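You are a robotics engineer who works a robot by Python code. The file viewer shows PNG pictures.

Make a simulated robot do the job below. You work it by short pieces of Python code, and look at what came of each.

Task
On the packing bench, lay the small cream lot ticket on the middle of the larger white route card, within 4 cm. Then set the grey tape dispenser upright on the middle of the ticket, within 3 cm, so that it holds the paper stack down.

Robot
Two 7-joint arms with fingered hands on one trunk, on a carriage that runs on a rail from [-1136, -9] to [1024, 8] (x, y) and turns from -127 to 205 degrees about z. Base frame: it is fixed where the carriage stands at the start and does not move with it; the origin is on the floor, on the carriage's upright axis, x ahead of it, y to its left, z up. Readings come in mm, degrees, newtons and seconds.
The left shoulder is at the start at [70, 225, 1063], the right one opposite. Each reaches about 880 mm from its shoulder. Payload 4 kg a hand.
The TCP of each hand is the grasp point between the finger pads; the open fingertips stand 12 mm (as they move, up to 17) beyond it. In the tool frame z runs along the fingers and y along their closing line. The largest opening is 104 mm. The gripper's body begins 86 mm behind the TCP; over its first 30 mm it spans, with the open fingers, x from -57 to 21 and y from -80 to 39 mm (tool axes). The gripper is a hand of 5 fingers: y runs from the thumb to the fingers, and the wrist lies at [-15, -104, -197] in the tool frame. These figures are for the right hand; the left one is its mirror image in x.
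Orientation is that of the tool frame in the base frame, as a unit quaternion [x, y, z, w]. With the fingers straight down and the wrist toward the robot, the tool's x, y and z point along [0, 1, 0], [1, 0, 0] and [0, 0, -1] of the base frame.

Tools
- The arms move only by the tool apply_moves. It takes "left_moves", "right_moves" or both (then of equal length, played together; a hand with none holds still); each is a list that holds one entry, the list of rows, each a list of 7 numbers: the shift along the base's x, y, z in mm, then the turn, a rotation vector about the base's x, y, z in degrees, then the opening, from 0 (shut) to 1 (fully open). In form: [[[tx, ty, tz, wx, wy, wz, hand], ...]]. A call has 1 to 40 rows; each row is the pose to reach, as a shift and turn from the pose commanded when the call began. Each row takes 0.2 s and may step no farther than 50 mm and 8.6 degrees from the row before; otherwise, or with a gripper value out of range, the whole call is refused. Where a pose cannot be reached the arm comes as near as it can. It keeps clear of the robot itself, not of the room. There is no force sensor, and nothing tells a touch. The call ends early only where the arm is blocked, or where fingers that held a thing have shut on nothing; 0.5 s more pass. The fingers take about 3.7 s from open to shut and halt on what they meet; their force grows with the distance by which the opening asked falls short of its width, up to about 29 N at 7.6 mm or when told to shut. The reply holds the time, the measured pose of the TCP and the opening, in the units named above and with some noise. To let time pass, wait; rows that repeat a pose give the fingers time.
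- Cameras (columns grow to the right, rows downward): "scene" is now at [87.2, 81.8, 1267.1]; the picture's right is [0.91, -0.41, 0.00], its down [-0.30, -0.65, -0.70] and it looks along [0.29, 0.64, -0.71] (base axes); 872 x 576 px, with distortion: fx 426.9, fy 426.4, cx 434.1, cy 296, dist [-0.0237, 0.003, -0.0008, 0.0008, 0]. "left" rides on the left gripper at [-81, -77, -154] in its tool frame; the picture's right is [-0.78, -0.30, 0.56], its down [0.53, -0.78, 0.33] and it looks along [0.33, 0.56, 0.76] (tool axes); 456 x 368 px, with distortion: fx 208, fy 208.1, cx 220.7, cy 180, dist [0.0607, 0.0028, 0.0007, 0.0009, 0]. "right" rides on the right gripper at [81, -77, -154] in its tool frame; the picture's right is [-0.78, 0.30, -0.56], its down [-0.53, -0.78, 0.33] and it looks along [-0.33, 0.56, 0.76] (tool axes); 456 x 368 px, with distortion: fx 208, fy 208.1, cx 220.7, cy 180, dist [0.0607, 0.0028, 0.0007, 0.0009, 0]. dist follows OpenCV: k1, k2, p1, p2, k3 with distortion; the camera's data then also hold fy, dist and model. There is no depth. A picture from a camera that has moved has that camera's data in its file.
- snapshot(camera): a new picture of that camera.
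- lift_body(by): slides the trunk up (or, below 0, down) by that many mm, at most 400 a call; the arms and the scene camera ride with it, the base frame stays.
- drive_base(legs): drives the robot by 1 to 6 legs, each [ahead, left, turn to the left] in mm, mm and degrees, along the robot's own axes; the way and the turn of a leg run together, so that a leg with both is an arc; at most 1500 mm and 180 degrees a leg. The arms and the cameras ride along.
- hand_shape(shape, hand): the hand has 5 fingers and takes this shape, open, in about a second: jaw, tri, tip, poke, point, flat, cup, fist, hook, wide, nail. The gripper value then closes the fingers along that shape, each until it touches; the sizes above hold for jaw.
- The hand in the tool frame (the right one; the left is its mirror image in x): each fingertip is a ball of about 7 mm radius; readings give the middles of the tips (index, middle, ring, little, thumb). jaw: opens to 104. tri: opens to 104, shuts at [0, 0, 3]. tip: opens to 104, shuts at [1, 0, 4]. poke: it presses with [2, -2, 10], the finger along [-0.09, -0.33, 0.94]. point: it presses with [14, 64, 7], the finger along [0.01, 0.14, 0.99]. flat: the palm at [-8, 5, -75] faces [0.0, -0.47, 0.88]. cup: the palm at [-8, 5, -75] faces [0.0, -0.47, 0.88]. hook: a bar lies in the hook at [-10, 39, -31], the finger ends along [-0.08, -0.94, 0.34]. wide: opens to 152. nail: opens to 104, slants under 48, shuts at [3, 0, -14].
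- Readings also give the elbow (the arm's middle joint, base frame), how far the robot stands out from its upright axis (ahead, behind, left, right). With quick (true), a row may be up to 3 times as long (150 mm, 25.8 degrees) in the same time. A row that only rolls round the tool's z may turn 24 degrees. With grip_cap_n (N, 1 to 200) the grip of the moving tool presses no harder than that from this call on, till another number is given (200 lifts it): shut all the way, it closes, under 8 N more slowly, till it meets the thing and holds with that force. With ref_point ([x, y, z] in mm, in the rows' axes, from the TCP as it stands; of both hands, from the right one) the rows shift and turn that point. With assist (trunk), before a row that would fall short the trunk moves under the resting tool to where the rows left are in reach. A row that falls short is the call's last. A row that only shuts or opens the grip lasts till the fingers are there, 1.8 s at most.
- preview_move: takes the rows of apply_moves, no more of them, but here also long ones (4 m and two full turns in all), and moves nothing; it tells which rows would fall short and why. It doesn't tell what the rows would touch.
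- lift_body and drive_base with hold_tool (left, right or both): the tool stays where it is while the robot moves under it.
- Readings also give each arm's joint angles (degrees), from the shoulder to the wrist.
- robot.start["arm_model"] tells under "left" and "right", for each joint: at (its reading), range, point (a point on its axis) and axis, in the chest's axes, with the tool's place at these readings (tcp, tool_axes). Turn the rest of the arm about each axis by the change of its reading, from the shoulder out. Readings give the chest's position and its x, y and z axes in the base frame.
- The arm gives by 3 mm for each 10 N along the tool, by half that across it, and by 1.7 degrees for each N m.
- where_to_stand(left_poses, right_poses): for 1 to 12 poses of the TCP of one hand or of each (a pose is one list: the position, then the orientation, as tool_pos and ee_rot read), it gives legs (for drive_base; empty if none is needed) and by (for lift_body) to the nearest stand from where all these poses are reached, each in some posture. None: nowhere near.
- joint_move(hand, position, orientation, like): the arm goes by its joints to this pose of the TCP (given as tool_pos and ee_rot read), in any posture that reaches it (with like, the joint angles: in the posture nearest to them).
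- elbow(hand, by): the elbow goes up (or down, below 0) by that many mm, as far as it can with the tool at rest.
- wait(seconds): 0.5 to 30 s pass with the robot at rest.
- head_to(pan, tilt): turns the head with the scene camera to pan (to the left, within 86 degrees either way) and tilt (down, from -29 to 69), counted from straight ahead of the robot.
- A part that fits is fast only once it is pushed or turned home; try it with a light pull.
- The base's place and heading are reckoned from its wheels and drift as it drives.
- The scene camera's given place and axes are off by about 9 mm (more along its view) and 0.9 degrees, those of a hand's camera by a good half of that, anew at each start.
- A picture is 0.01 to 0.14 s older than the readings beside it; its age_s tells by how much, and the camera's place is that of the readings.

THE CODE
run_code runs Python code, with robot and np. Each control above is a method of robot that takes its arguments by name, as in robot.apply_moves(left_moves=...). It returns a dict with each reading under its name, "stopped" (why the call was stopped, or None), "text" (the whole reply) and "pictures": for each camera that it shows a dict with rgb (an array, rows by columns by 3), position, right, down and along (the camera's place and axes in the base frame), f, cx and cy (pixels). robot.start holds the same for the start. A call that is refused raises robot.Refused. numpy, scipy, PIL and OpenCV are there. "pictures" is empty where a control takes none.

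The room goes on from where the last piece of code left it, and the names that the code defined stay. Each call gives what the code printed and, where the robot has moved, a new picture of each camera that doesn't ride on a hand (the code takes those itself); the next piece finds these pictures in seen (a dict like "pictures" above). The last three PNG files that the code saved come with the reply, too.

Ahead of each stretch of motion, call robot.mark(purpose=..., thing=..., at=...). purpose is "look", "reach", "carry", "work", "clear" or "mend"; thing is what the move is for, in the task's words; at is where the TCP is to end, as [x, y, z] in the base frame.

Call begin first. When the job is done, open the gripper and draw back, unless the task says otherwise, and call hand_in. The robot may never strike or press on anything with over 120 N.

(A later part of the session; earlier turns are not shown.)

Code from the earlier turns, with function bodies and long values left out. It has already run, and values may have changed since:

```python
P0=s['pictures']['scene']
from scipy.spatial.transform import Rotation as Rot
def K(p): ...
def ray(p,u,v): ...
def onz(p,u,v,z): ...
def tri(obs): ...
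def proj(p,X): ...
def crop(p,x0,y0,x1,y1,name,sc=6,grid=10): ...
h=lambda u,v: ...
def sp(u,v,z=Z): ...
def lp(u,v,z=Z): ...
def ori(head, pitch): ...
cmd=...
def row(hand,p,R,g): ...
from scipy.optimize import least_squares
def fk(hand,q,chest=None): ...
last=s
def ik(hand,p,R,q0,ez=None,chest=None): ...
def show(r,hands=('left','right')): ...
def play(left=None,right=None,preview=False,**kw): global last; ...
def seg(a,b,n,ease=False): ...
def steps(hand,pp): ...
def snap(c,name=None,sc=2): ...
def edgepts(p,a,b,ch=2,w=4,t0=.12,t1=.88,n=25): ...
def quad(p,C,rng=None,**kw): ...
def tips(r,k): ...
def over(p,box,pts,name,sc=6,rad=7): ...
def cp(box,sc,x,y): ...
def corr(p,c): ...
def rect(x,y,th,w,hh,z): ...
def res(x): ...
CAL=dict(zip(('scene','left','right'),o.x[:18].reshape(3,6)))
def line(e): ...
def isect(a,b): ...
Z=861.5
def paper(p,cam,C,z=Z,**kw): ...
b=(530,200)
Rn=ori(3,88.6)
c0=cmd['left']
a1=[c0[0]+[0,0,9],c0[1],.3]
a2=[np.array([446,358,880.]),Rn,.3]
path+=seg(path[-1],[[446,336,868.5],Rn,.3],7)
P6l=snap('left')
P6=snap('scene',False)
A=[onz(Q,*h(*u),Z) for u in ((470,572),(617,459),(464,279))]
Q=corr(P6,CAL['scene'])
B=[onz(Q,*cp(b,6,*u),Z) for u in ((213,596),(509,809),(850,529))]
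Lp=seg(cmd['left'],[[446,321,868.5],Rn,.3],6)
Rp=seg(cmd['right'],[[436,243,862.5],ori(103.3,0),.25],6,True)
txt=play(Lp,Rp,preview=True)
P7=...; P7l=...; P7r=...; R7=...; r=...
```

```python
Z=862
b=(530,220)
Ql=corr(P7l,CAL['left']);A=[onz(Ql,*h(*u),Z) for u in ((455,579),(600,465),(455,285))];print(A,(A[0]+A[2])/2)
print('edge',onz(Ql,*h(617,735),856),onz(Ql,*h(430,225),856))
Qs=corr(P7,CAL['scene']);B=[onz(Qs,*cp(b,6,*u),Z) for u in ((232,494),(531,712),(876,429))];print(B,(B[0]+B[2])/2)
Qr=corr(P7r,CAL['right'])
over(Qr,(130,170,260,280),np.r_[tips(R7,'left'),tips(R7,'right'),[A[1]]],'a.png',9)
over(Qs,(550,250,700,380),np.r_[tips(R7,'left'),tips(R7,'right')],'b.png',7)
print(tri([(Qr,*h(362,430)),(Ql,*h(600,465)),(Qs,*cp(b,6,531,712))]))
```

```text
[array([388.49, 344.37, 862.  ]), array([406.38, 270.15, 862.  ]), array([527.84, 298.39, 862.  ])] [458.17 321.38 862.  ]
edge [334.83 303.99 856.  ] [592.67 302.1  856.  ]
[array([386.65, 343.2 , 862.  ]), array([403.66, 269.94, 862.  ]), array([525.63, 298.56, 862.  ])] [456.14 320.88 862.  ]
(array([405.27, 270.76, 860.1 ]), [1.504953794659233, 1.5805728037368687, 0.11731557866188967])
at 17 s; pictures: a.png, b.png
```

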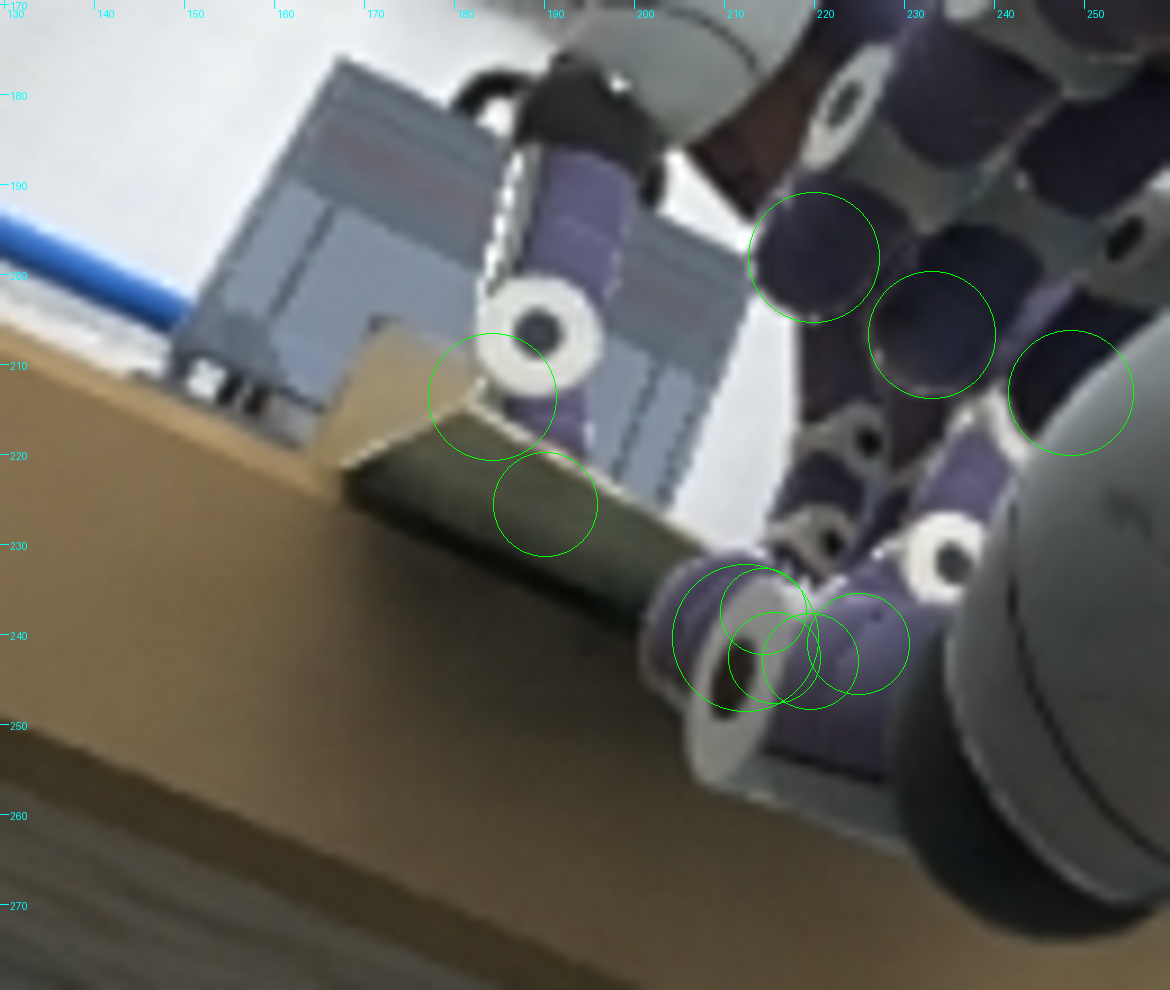

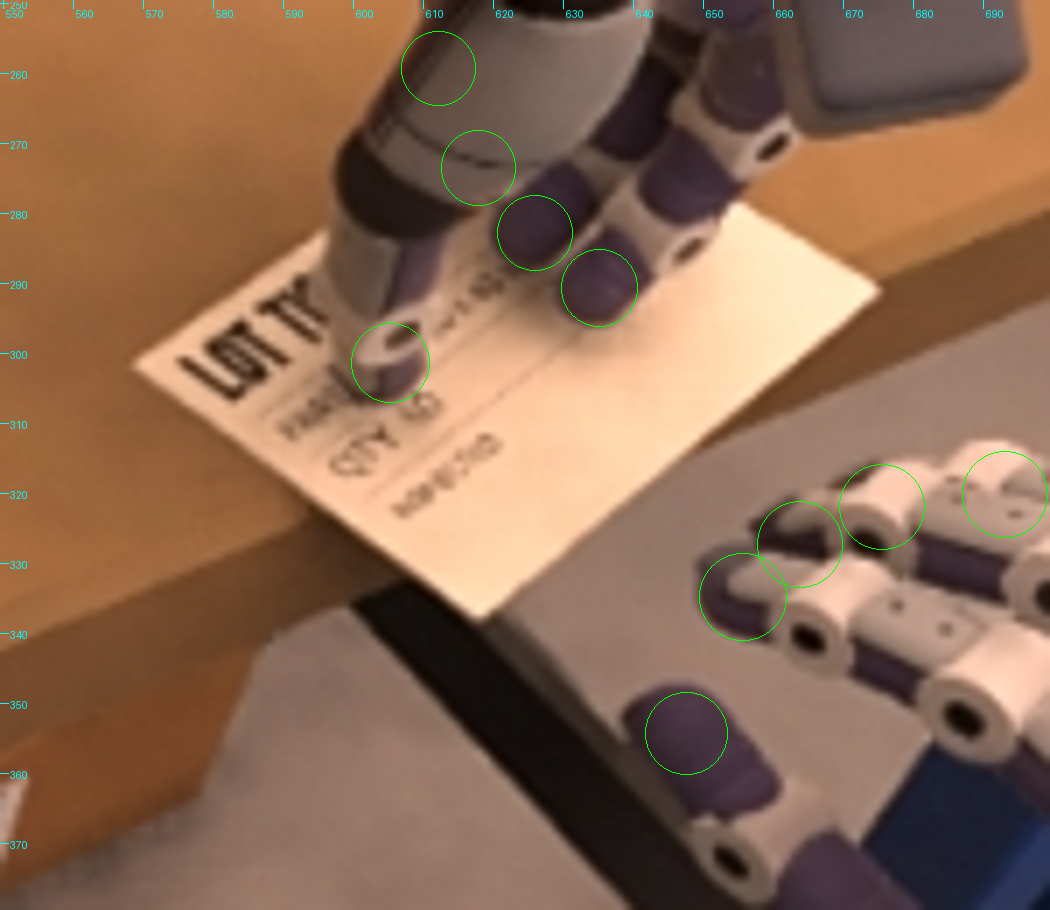

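```python
Rg=ori(103.2,0);pg=np.array([420.7,284.6,862.3])
robot.mark(purpose='reach',thing='lot ticket',at=pg.tolist())
Rp=seg(cmd['right'],[pg,Rg,.22],4,True)+[[pg,Rg,g] for g in (.16,.1,.04,0,0,0,0)]
c0=cmd['left']
Lp=[c0,[c0[0]+[0,0,5],Rn,.3],[c0[0]+[0,0,14],Rn,.3]]
Lp+=seg(Lp[-1],[[480,430,1010],ori(-25,88.6),.3],8,True)
txt=play(Lp,Rp,preview=True);print(txt)
if txt.startswith('every'):
    r=play(Lp,Rp,grip_cap_n=12);R8=r
    P8l=snap('left');P8r=snap('right');P8=snap('scene',False);crop(P8,530,220,730,380,'c.png',6)
```

```text
every row is in reach
left fingertips at the last pose, as now bent (base frame): [[497.0, 414.0, 1007.0], [505.0, 429.0, 1007.0], [511.0, 444.0, 1011.0], [520.0, 458.0, 1023.0], [457.0, 438.0, 1007.0]]
right fingertips at the last pose, as now bent (base frame): [[416.0, 287.0, 882.0], [432.0, 291.0, 882.0], [449.0, 291.0, 883.0], [467.0, 283.0, 885.0], [422.0, 288.0, 841.0]]
t 19.4 stopped None base [1.8, -1.0, 0.0] chest [-1.2, -1.1, 1063.2]
left [ 477.3  428.3 1010.6] err [-2.7 -1.7  0.6] [-0.04 -0.08  0.25] w 31.6 elbow [92.3, 562.9, 1092.8] q [-12.4, 94.0, 34.0, 105.0, 104.0, -71.5, -6.5]
   tips [[-4.9, 23.5, 4.3], [11.1, 23.3, 3.9], [27.0, 23.3, 0.4], [43.5, 24.7, -11.2], [-1.1, -23.0, 3.0]]
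   tips base [[496.7, 414.0, 1006.9], [503.2, 428.6, 1007.3], [509.8, 443.1, 1010.8], [517.7, 457.6, 1022.4], [456.0, 436.9, 1007.0]]
right [422.9 285.3 862.3] err [2.2 0.7 0. ] [-0.04 -0.33 -0.37] w 0.0 elbow [351.3, -170.0, 876.9] q [56.6, -5.7, -95.9, 54.6, -148.2, -66.4, -143.0]
   tips [[5.9, 4.0, 3.6], [-11.6, 5.0, 4.2], [-28.0, 4.1, 1.7], [-43.5, 2.6, -12.1], [0.8, -7.0, 1.8]]
   tips base [[416.3, 287.5, 866.3], [433.2, 292.0, 867.4], [449.8, 293.2, 866.5], [468.0, 283.2, 865.2], [421.8, 286.9, 855.3]]
at 19 s; pictures: scene, left.png, right.png, c.png
```

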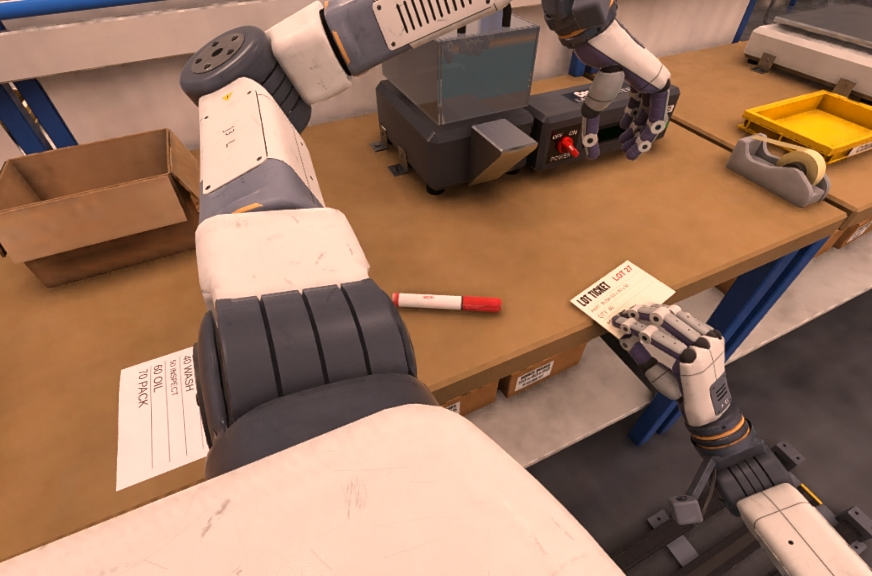

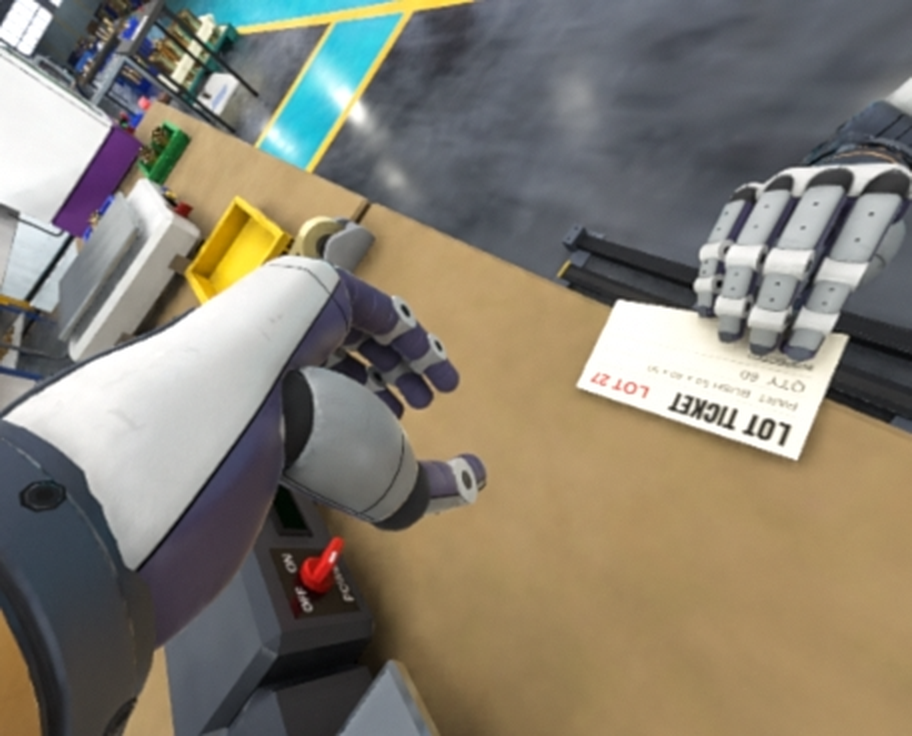

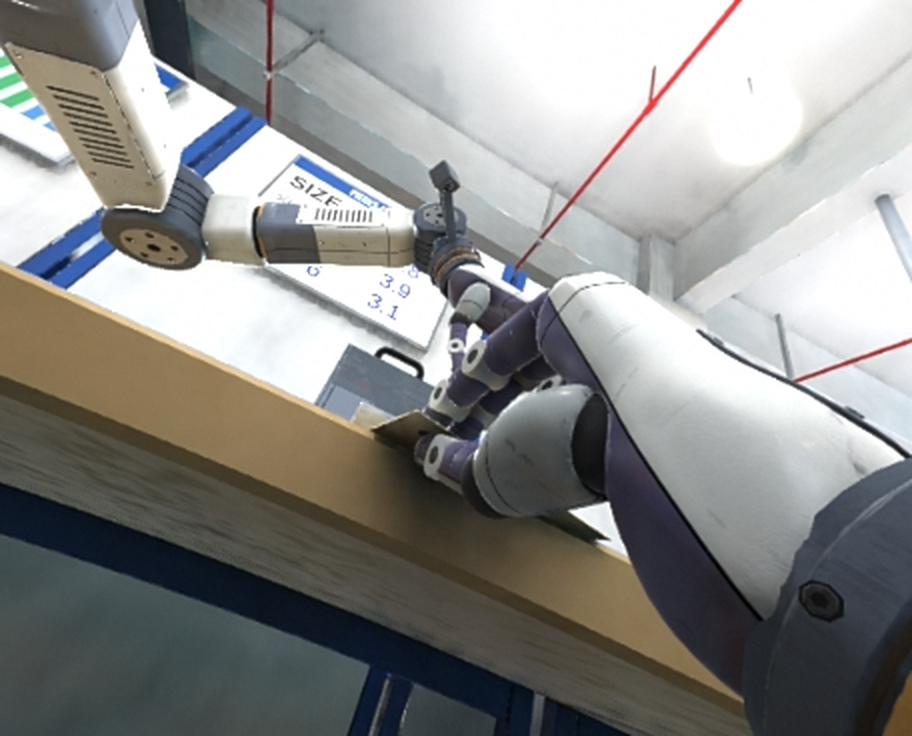

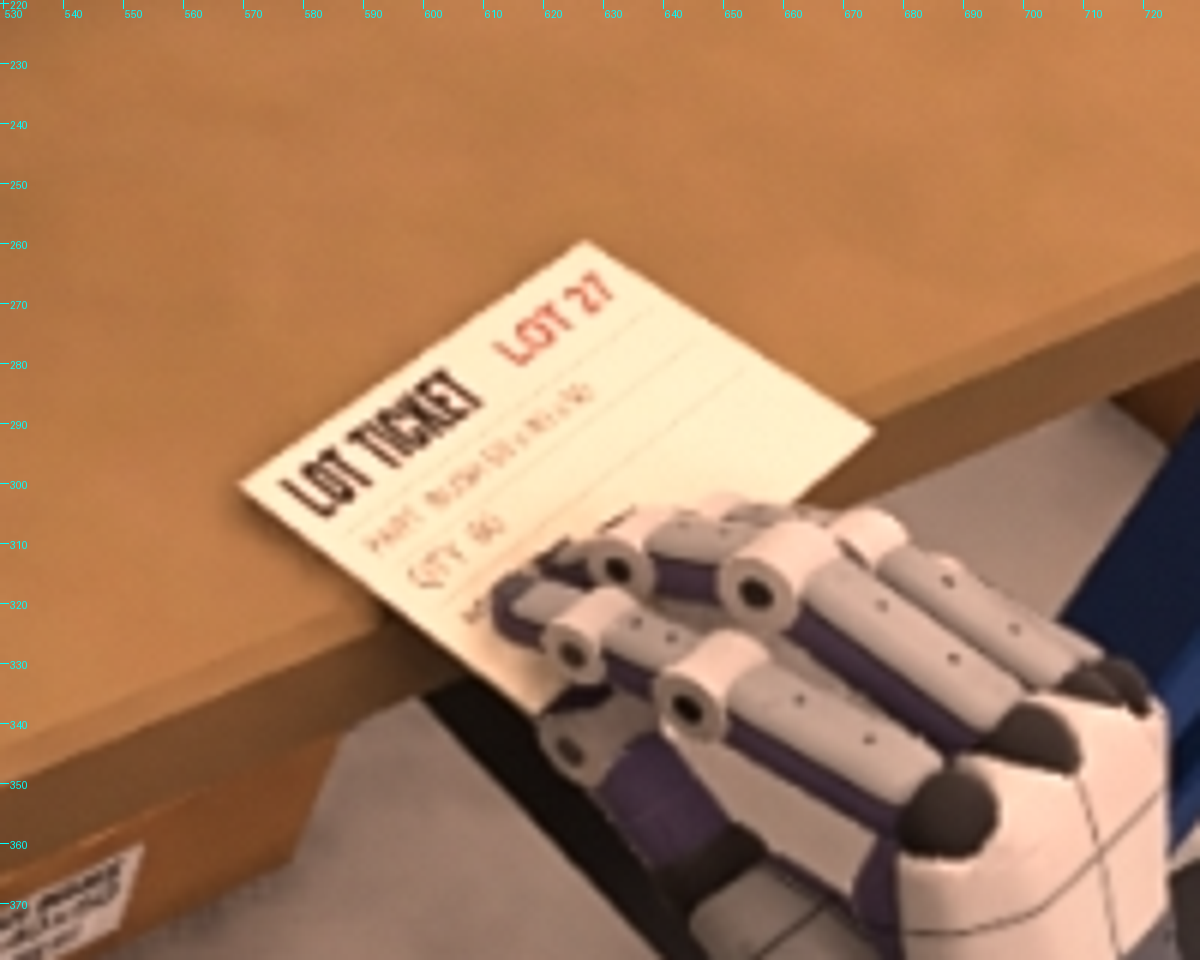

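```python
pc=np.array([430,335,950.])
robot.mark(purpose='carry',thing='lot ticket',at=pc.tolist())
Rp=[[pg+[0,-1,6],Rg,0],[pg+[0,-1,18],Rg,0],[pg+[0,0,34],ori(102,3),0],[pg+[1,4,50],ori(100,8),0],[pg+[3,14,64],ori(97,13),0],[pg+[5,27,75],ori(94,18),0],[pg+[8,40,83],ori(92,23),0],[pc,ori(90.4,27),0]]
txt=play(None,Rp,preview=True);print(txt)
if txt.startswith('every'):
    r=play(None,Rp);R9=r
    P9l=snap('left');P9r=snap('right');P9=snap('scene',False);crop(P9,530,170,790,380,'c.png',5)
Qs=corr(P0,CAL['scene']);print([onz(Qs,*h(*u),Z) for u in ((242,740),(232,980),(410,912),(378,696))])
print('box',[onz(Qs,*h(*u),Z) for u in ((95,575),(408,490))],'marker',onz(Qs,*h(785,598),870),onz(Qs,*h(1002,609),870))
```

```text
every row is in reach
right fingertips at the last pose, as now bent (base frame): [[426.0, 340.0, 951.0], [443.0, 341.0, 952.0], [460.0, 338.0, 953.0], [475.0, 326.0, 958.0], [432.0, 334.0, 942.0]]
t 21.6 stopped None base [1.8, -1.0, 0.0] chest [-1.0, -1.0, 1063.1]
right [432.9 335.2 949.8] err [ 2.9  0.2 -0.2] [ 0.03 -0.02 -0.14] w 0.0 elbow [395.0, -205.3, 957.0] q [71.8, -0.1, -88.8, 83.5, -139.7, -12.7, -148.0]
   tips [[4.2, 5.0, 3.7], [-10.8, 3.7, 3.1], [-27.6, 2.2, 0.7], [-42.9, 1.0, -12.5], [1.6, -6.3, 2.4]]
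   tips base [[428.7, 340.7, 952.6], [443.7, 339.7, 951.7], [460.5, 336.9, 951.5], [475.8, 324.7, 956.4], [431.3, 334.5, 943.1]]
[array([-133.69,  472.73,  862.  ]), array([-132.53,  326.73,  862.  ]), array([-53.73, 326.36, 862.  ]), array([-60.24, 472.82, 862.  ])]
box [array([-234.21,  667.06,  862.  ]), array([-29.05, 668.72, 862.  ])] marker [183.64 436.87 870.  ] [302.29 370.04 870.  ]
at 22 s; pictures: scene, left.png, right.png, c.png
```

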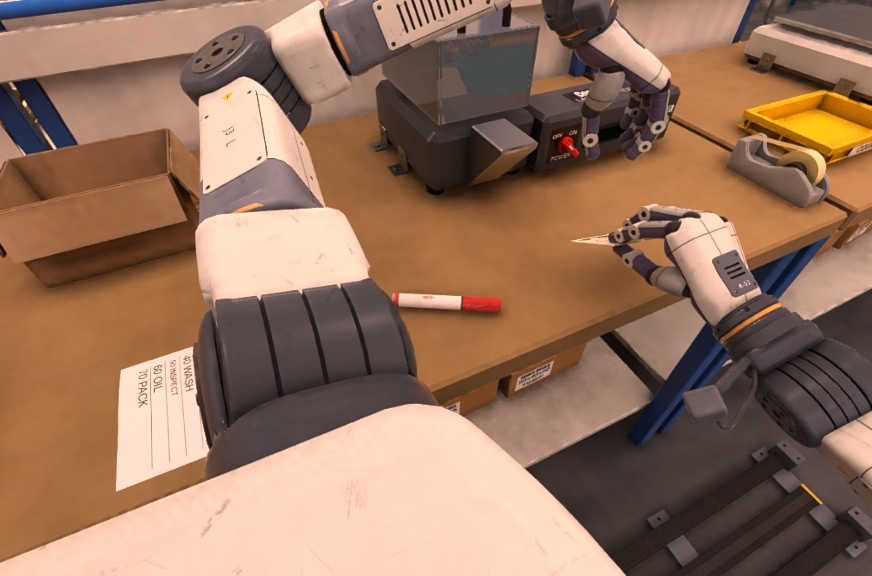

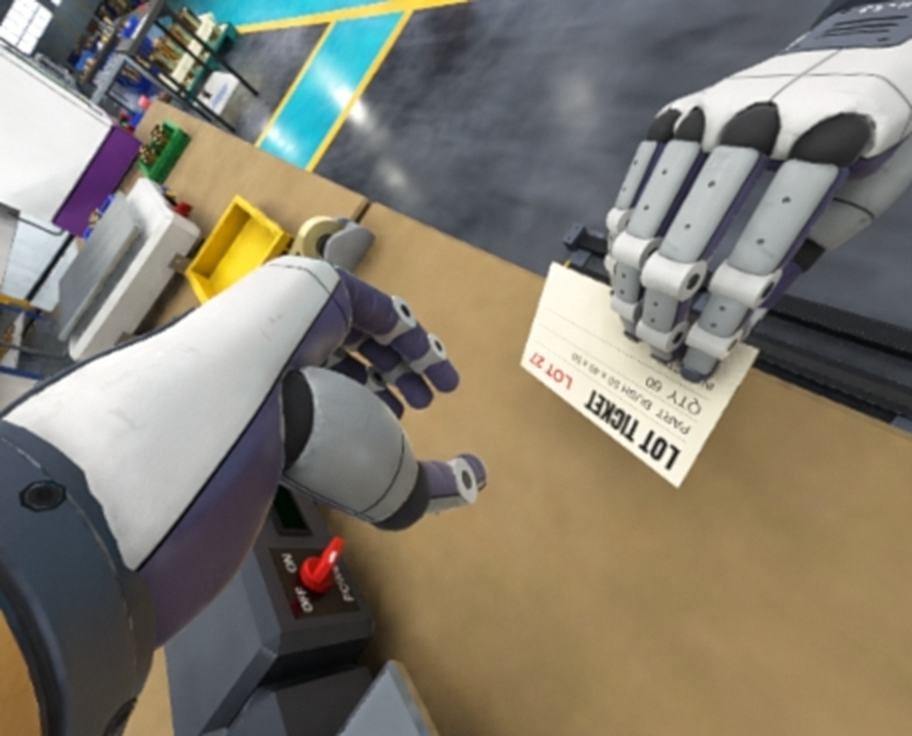

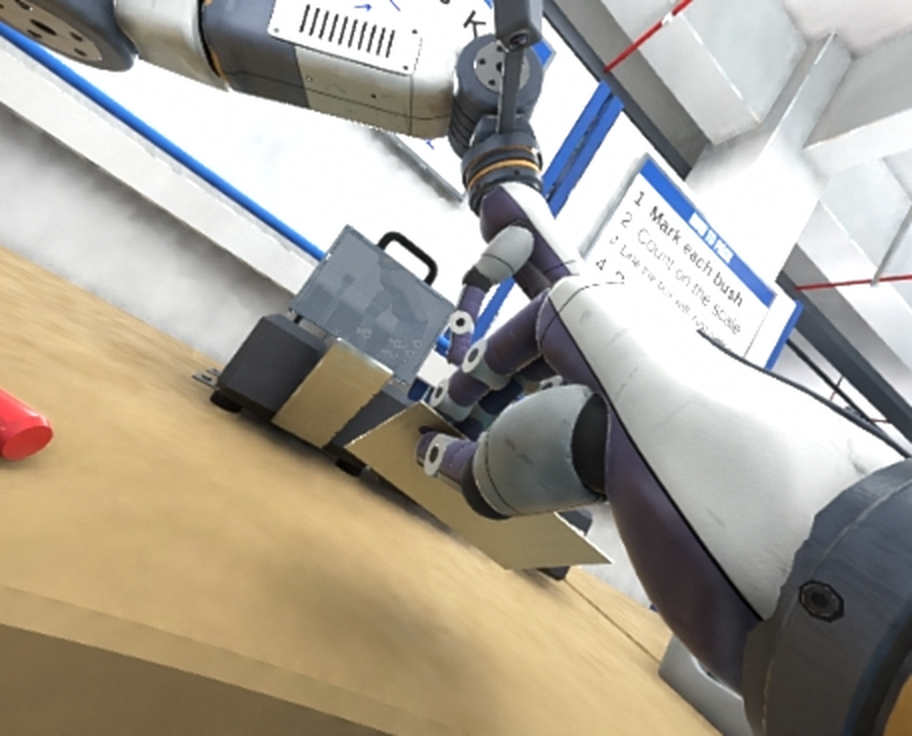

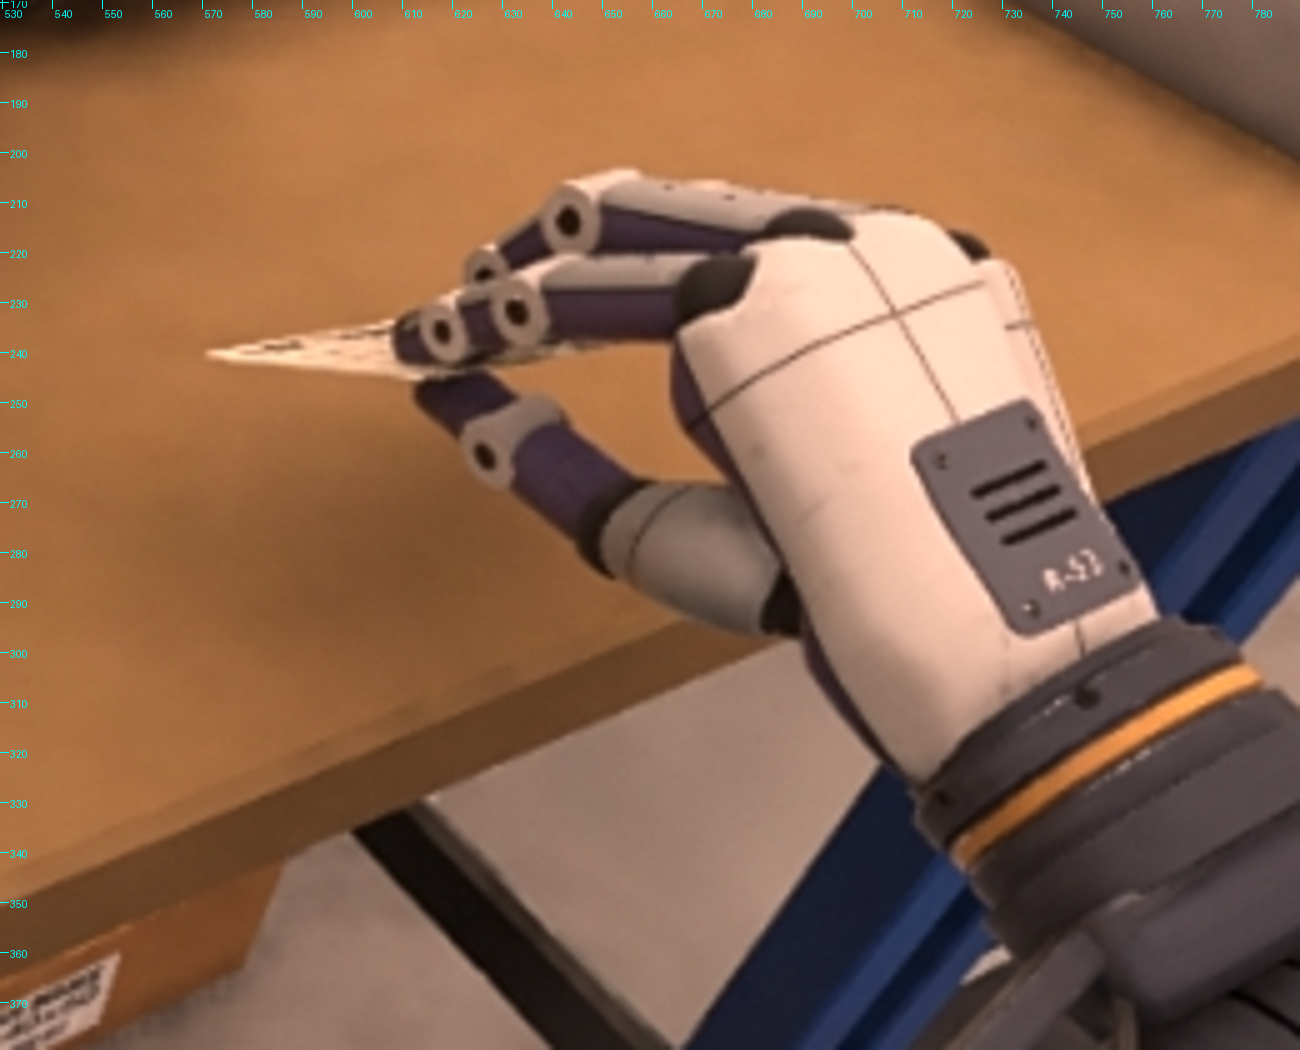

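```python
def fit_ticket(obs,x0):
    base=rect(0,0,0,126,75.3,0)
    def f(x):
        X=Rot.from_rotvec(x[3:]).apply(base)+x[:3]
        return np.concatenate([proj(Q,X[i])[0]-u for Q,i,u in obs])
    o=least_squares(f,x0);X=Rot.from_rotvec(o.x[3:]).apply(base)+o.x[:3]
    print('ticket',X.round(1).tolist(),'centre',o.x[:3],'euler',Rot.from_rotvec(o.x[3:]).as_euler('xyz',degrees=True),'res',o.fun);return X
b=(530,170);Ql=corr(P9l,CAL['left']);Qr=corr(P9r,CAL['right']);Qs=corr(P9,CAL['scene'])
X=fit_ticket([(Ql,0,h(520,365)),(Ql,1,h(678,488)),(Ql,2,h(760,349)),(Ql,3,h(552,262)),(Qr,0,h(503,569)),(Qr,1,h(345,446)),(Qr,2,h(422,401)),(Qr,3,h(613,563)),(Qs,1,cp(b,5,203,353))],[477,355,935,-.4,0,0])
Rr=Rot.from_quat(R9['right_ee_rot']);pr=np.array(R9['right_tool_pos'])
TK=Rr.inv().apply(X-pr);print('in tool',TK)
ip=tri([(Qs,*cp(b,5,485,455)),(Qr,*h(433,458))]);print('thumb IP side',ip,Rr.inv().apply(ip[0]-pr))
for u in ((500,445),(620,525),(720,555),(800,590)):
    o_,d=ray(Qs,*cp(b,5,*u));
    for xx in (432,):
        Y=o_+d*(xx-o_[0])/d[0];print(u,Y,Rr.inv().apply(Y-pr))
def resync(r0,r1):
    b0=np.array(r0['robot x, y, heading']);b1=np.array(r1['robot x, y, heading']);Rz=Rot.from_euler('z',b1[2]-b0[2],degrees=True)
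    for k in cmd: cmd[k]=[Rz.apply(cmd[k][0]-[b0[0],b0[1],0])+[b1[0],b1[1],0],Rz*cmd[k][1],cmd[k][2]]
robot.mark(purpose='carry',thing='lot ticket',at=[-72,335,950])
r=robot.drive_base(legs=[[-260,0,0]]);resync(last,r);last=r;show(r)
```

```text
ticket [[533.9, 382.6, 903.2], [409.1, 390.0, 919.5], [410.5, 325.8, 958.8], [535.2, 318.4, 942.6]] centre [472.18 354.18 931.03] euler [-31.79   7.41  -3.38] res [ 0.11 -0.15  0.22 -0.56 -0.48  0.31  0.    0.29  0.6  -0.45 -0.17 -0.54
 -0.02 -0.13  0.16  0.42 -0.76  0.65]
in tool [[-101.17  -20.24   62.97]
 [  23.52   -2.11   62.64]
 [  22.46    3.82  -12.41]
 [-102.23  -14.31  -12.09]]
thumb IP side (array([422.77, 313.06, 942.13]), [0.6191132746531214, 0.6191132746532291]) [ 10.23 -16.85 -16.21]
(500, 445) [432.   316.3  939.44] [  0.99 -17.8  -12.15]
(620, 525) [432.   281.56 944.01] [  1.14 -29.49 -45.17]
(720, 555) [432.   258.93 954.81] [  1.24 -30.13 -70.24]
(800, 590) [432.   241.18 960.67] [  1.31 -32.96 -88.72]
t 24.0 stopped None base [-259.4, -2.2, 0.0] chest [-261.4, -2.0, 1062.6]
left [ 215.9  426.3 1009.9] err [-2.9 -2.5 -0.1] [0.15 0.04 0.35] w 31.6 elbow [-168.2, 561.1, 1096.4] q [-12.4, 94.0, 34.0, 105.1, 103.9, -71.4, -6.3]
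   tips [[-4.9, 23.5, 4.3], [11.1, 23.3, 3.9], [27.0, 23.3, 0.4], [43.5, 24.7, -11.2], [-1.1, -23.0, 3.0]]
   tips base [[235.3, 412.0, 1006.1], [241.8, 426.6, 1006.6], [248.3, 441.1, 1010.1], [256.2, 455.6, 1021.7], [194.6, 434.9, 1006.4]]
right [170.4 334.1 949.2] err [ 1.6  0.3 -0.8] [ 0.03 -0.12 -0.2 ] w 0.0 elbow [132.0, -206.4, 955.1] q [71.7, -0.1, -88.7, 83.5, -139.8, -12.7, -148.1]
   tips [[5.8, 5.2, 3.6], [-10.8, 3.7, 3.1], [-27.6, 2.2, 0.7], [-42.9, 1.0, -12.5], [1.6, -6.3, 2.4]]
   tips base [[164.6, 339.6, 952.2], [181.2, 338.6, 951.1], [198.0, 335.8, 950.9], [213.3, 323.6, 955.9], [168.8, 333.4, 942.5]]
at 24 s; pictures: scene
```

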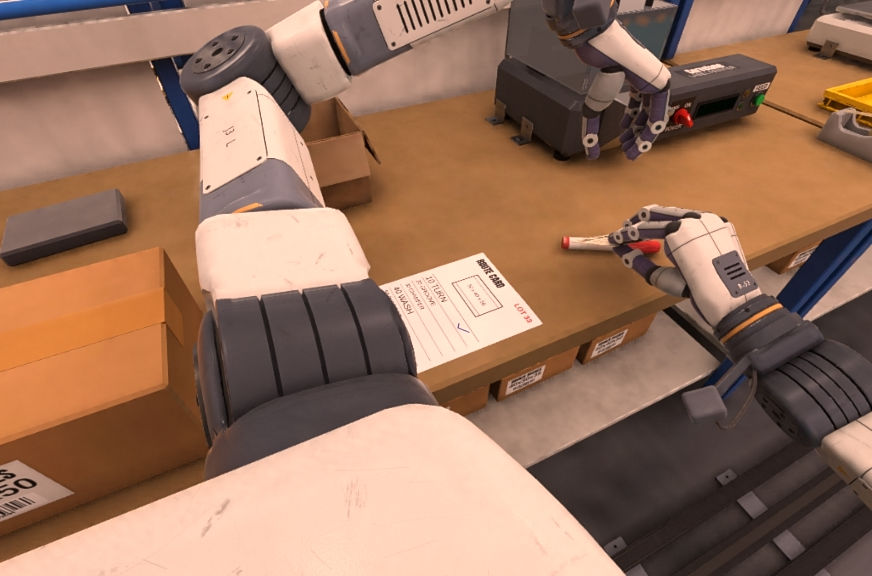

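```python
P10=seen['scene'];Qs=corr(P10,CAL['scene'])
f0=onz(Qs,0,535,861);f1=onz(Qs,205,458,861);print(f0,f1)
o_,d=ray(Qs,166,385);Y=o_+d*(f1[1]-o_[1])/d[1];print('top corner',Y,onz(Qs,163,247,Y[2]))
print('card',onz(Qs,484,252.5,Z),onz(Qs,542.5,323.5,Z),onz(Qs,418,373,Z))
```

```text
[-487.49  324.85  861.  ] [-315.53  322.94  861.  ]
top corner [-298.56  322.94  980.44] [-298.24  507.    980.44]
card [ 76.   472.23 862.  ] [ 74.98 325.69 862.  ] [-90.38 324.77 862.  ]
at 24 s; pictures: none, as the robot has not moved
```

```python
robot.mark(purpose='carry',thing='lot ticket',at=[-62,334,1010])
z0=last['chest position'][2]
r=robot.lift_body(by=60);dz=r['chest position'][2]-z0
for k in cmd: cmd[k][0]=cmd[k][0]+[0,0,60]
r=robot.drive_base(legs=[[-230,0,0]]);resync(last,r);last=r;show(r);R11=r
P11l=snap('left');P11r=snap('right');P11=snap('scene',False);crop(P11,480,170,790,380,'c.png',5)
```

```text
t 27.5 stopped None base [-490.5, -6.2, -0.5] chest [-492.3, -4.3, 1122.7]
left [ -12.5  424.3 1069. ] err [-3.94  3.69 -1.  ] [ 0.11 -0.12  0.75] w 31.6 elbow [-396.5, 559.7, 1153.1] q [-11.3, 94.2, 32.7, 105.0, 104.1, -71.3, -6.4]
   tips [[-4.9, 23.5, 4.3], [11.1, 23.3, 3.9], [27.0, 23.3, 0.4], [43.5, 24.7, -11.2], [-1.1, -23.0, 3.0]]
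   tips base [[6.9, 410.0, 1065.3], [13.4, 424.6, 1065.7], [20.0, 439.1, 1069.3], [27.9, 453.6, 1080.9], [-33.8, 432.9, 1065.4]]
right [ -59.2  330.5 1009.2] err [ 0.18  4.45 -0.8 ] [ 0.03 -0.12  0.3 ] w 0.0 elbow [-97.7, -209.9, 1018.7] q [71.9, -0.1, -88.9, 83.5, -139.1, -12.8, -148.6]
   tips [[6.8, 5.0, 3.8], [-10.8, 3.7, 3.1], [-26.9, 0.6, 0.0], [-41.7, 0.8, -14.0], [0.3, -6.0, 3.6]]
   tips base [[-66.0, 336.1, 1011.9], [-48.4, 335.0, 1011.1], [-32.3, 330.9, 1009.8], [-17.5, 318.5, 1016.4], [-59.5, 331.0, 1002.2]]
at 27 s; pictures: scene, left.png, right.png, c.png
```

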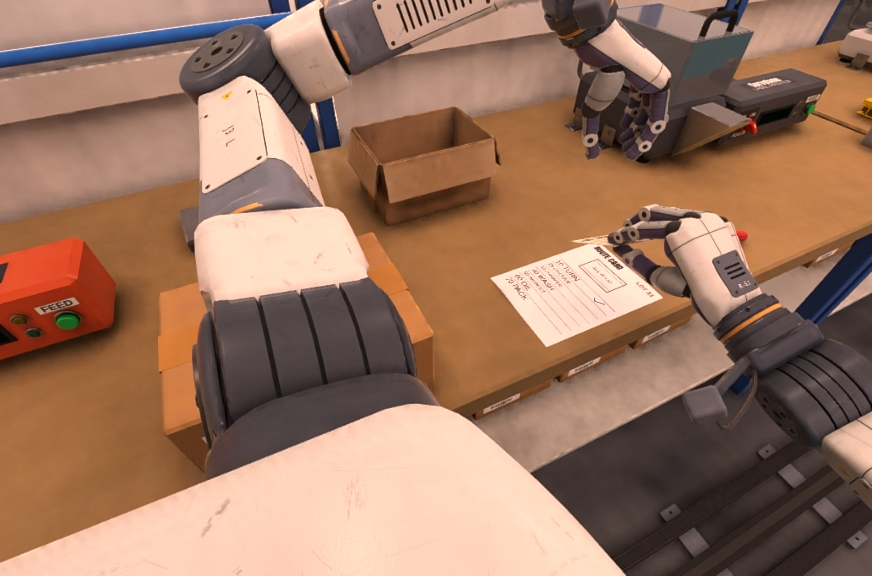

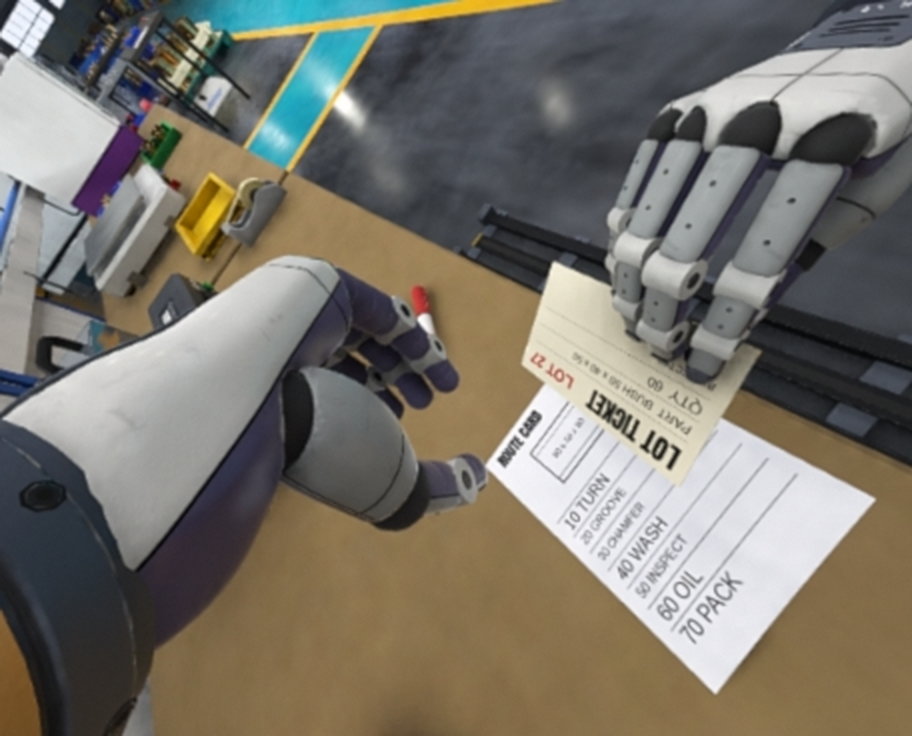

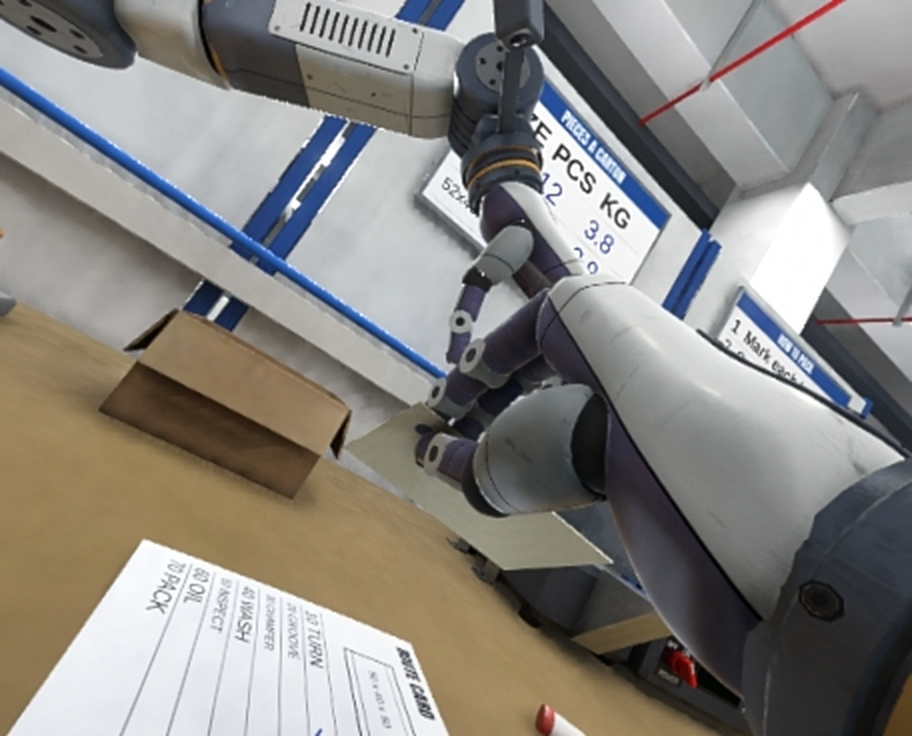

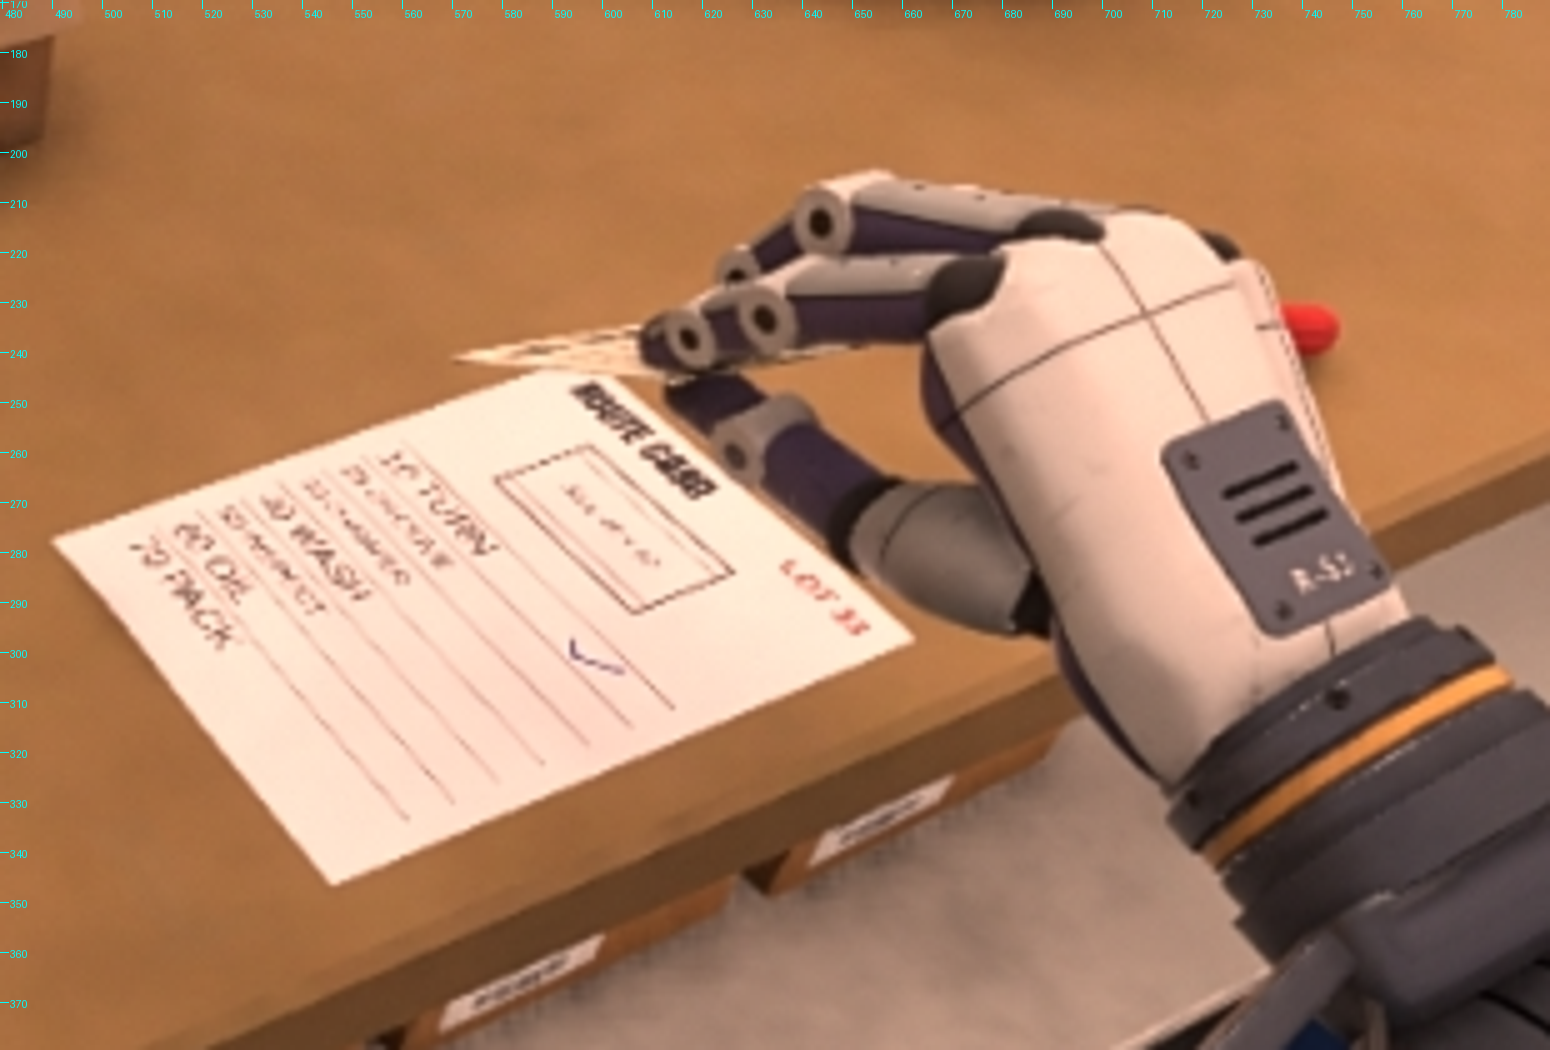

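```python
cmd['left']=[np.array([-9.9,426.,1070]),ori(-25,88.6),.3];cmd['right']=[np.array([-61.2,330.4,1010]),ori(90.4,27),0]
b=(480,170);Ql=corr(P11l,CAL['left']);Qr=corr(P11r,CAL['right']);Qs=corr(P11,CAL['scene'])
B=[onz(Qs,*cp(b,5,*u),Z) for u in ((51,540),(333,886),(917,639))];print(B,(B[0]+B[2])/2)
A=[onz(Ql,*h(*u),Z) for u in ((715,694),(875,498),(486,465))];print(A,(A[1]+A[2])/2)
print([onz(Qr,*h(*u),Z) for u in ((143,539),(410,643))])
print(tri([(Qs,*cp(b,5,51,540)),(Ql,*h(715,694)),(Qr,*h(143,539))]))
CC=((B[0]+B[2])/2+(A[1]+A[2])/2)/2;print('card centre',CC)
X=fit_ticket([(Ql,0,h(521,365)),(Ql,1,h(678,488)),(Ql,2,h(762,350)),(Ql,3,h(553,262)),(Qr,0,h(503,570)),(Qr,1,h(345,447)),(Qr,2,h(423,401)),(Qr,3,h(613,563)),(Qs,1,cp(b,5,452,356))],[-15,350,990,-.4,0,0])
Rr=Rot.from_quat(R11['right_ee_rot']);pr=np.array(R11['right_tool_pos'])
TK2=Rr.inv().apply(X-pr);print('in tool',TK2);TK=(TK+TK2)/2
def lay(th): return ori(90,th)*Rot.from_euler('z',-8.2,degrees=True)
far=(TK[0]+TK[1])/2;E=np.array([CC[0],CC[1]+38.5,864.5])
pl=E-lay(33).apply(far)-[1.5,0,0];print(pl,pl+lay(33).apply(TK))
Rp=seg(cmd['right'],[pl+[0,0,14],lay(33),0],7,True)+[[pl+[0,0,z],lay(33),0] for z in (7,3,0)]
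Lp=seg(cmd['left'],[[CC[0]-8,CC[1]+48,925],ori(-5,88.6),.3],10,True)
txt=play(Lp,Rp,preview=True);print(txt)
if txt.startswith('every') and np.linalg.norm(CC[:2]-[-29,399])<10:
    robot.mark(purpose='carry',thing='lot ticket',at=pl.tolist())
    r=play(Lp,Rp);R12=r
    P12l=snap('left');P12r=snap('right');P12=snap('scene',False);crop(P12,480,200,720,380,'c.png',6)
```

```text
[array([-136.01,  473.  ,  862.  ]), array([-135.24,  324.54,  862.  ]), array([ 74.37, 325.62, 862.  ])] [-30.82 399.31 862.  ]
[array([-136.43,  473.09,  862.  ]), array([-135.58,  325.01,  862.  ]), array([ 72.5 , 472.28, 862.  ])] [-31.54 398.65 862.  ]
[array([-136.59,  472.29,  862.  ]), array([ 72.85, 472.42, 862.  ])]
(array([-136.35,  472.99,  861.9 ]), [0.3512055275164528, 0.14748749100241298, 0.309522404512312])
card centre [-31.18 398.98 862.  ]
ticket [[42.4, 378.0, 963.7], [-82.3, 385.9, 979.8], [-81.1, 322.2, 1019.9], [43.6, 314.2, 1003.7]] centre [-19.36 350.1  991.78] euler [-32.4    7.36  -3.63] res [-0.24 -0.41  0.69 -0.19 -0.71 -0.3  -0.51 -0.29  0.46 -0.05 -0.54 -0.35
 -0.75 -0.16  0.07  0.53 -0.66 -0.27]
in tool [[-101.7   -19.33   62.78]
 [  22.95   -0.94   62.78]
 [  21.96    5.8   -12.21]
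 [-102.69  -12.6   -12.22]]
[-72.9  387.52 902.87] [[ 30.32 437.47 864.33]
 [-95.68 437.49 864.67]
 [-95.57 378.07 910.91]
 [ 30.43 378.04 910.57]]
every row is in reach
left fingertips at the last pose, as now bent (base frame): [[-19.0, 437.0, 921.0], [-18.0, 454.0, 921.0], [-16.0, 470.0, 925.0], [-13.0, 486.0, 937.0], [-65.0, 446.0, 921.0]]
right fingertips at the last pose, as now bent (base frame): [[-78.0, 393.0, 904.0], [-60.0, 393.0, 906.0], [-44.0, 390.0, 907.0], [-29.0, 380.0, 916.0], [-70.0, 387.0, 896.0]]
t: 30.5
left_tool_pos: [-36.0, 440.7, 950.7]
left_ee_rot: [0.757, 0.654, 0.009, 0.009]
left_gripper_width: 31.6
left_shape: jaw
left_fingertips: [[-4.9, 23.5, 4.3], [11.1, 23.3, 3.9], [27.0, 23.3, 0.4], [43.5, 24.7, -11.2], [0.4, -23.8, 3.0]]
left_joint angles: [-19.2, 73.3, 35.0, 117.9, 75.5, -72.5, 10.3]
left_elbow: [-435.3, 549.5, 1037.4]
right_tool_pos: [-69.6, 387.7, 911.1]
right_ee_rot: [-0.059, 0.876, 0.477, 0.036]
right_gripper_width: 0.0
right_shape: jaw
right_fingertips: [[6.8, 5.0, 3.8], [-11.1, 3.6, 3.6], [-26.9, 0.6, 0.0], [-41.7, 0.8, -14.0], [0.3, -6.0, 3.6]]
right_joint angles: [70.9, -12.5, -100.7, 64.5, -144.3, -22.3, -148.2]
right_elbow: [-116.5, -136.7, 1013.5]
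left joints allow a turn about the tool's z of: [180.0, -170.0]
right joints allow a turn about the tool's z of: [30.0, -30.0]
trunk travel left (down, up): [-619.0, 321.0]
robot x, y, heading: [-490.9, -6.2, -0.5]
stands out: [1736.0, 866.0, 623.0, 291.0]
chest position: [-491.0, -2.9, 1123.7]
chest axes: [[1.0, -0.0013, -0.0001], [0.0013, 1.0, 0.0001], [0.0001, -0.0001, 1.0]]
head pan, tilt: [65.5, 45.5]
stopped in row 10 (left hand): the arm was blocked; the commanded pose is now the measured one
t 30.5 stopped stopped in row 10 (left hand): the arm was blocked; the commanded pose is now the measured one base [-490.9, -6.2, -0.5] chest [-491.0, -2.9, 1123.7]
left [-36.  440.7 950.7] err [ 3.18 -6.28 25.7 ] [ 0.1  -0.07 -3.35] w 31.6 elbow [-435.3, 549.5, 1037.4] q [-19.2, 73.3, 35.0, 117.9, 75.5, -72.5, 10.3]
   tips [[-4.9, 23.5, 4.3], [11.1, 23.3, 3.9], [27.0, 23.3, 0.4], [43.5, 24.7, -11.2], [0.4, -23.8, 3.0]]
   tips base [[-13.4, 432.4, 947.0], [-11.2, 448.3, 947.4], [-9.0, 464.0, 950.9], [-5.5, 480.2, 962.6], [-59.4, 444.5, 947.1]]
right [-69.6 387.7 911.1] err [3.3  0.18 8.23] [ 0.17  0.03 -0.48] w 0.0 elbow [-116.5, -136.7, 1013.5] q [70.9, -12.5, -100.7, 64.5, -144.3, -22.3, -148.2]
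   tips [[6.8, 5.0, 3.8], [-11.1, 3.6, 3.6], [-26.9, 0.6, 0.0], [-41.7, 0.8, -14.0], [0.3, -6.0, 3.6]]
   tips base [[-77.0, 393.1, 912.4], [-59.1, 393.4, 913.5], [-43.0, 389.9, 914.8], [-28.5, 379.2, 924.3], [-69.0, 387.5, 904.1]]
at 30 s; pictures: scene, left.png, right.png, c.png
```

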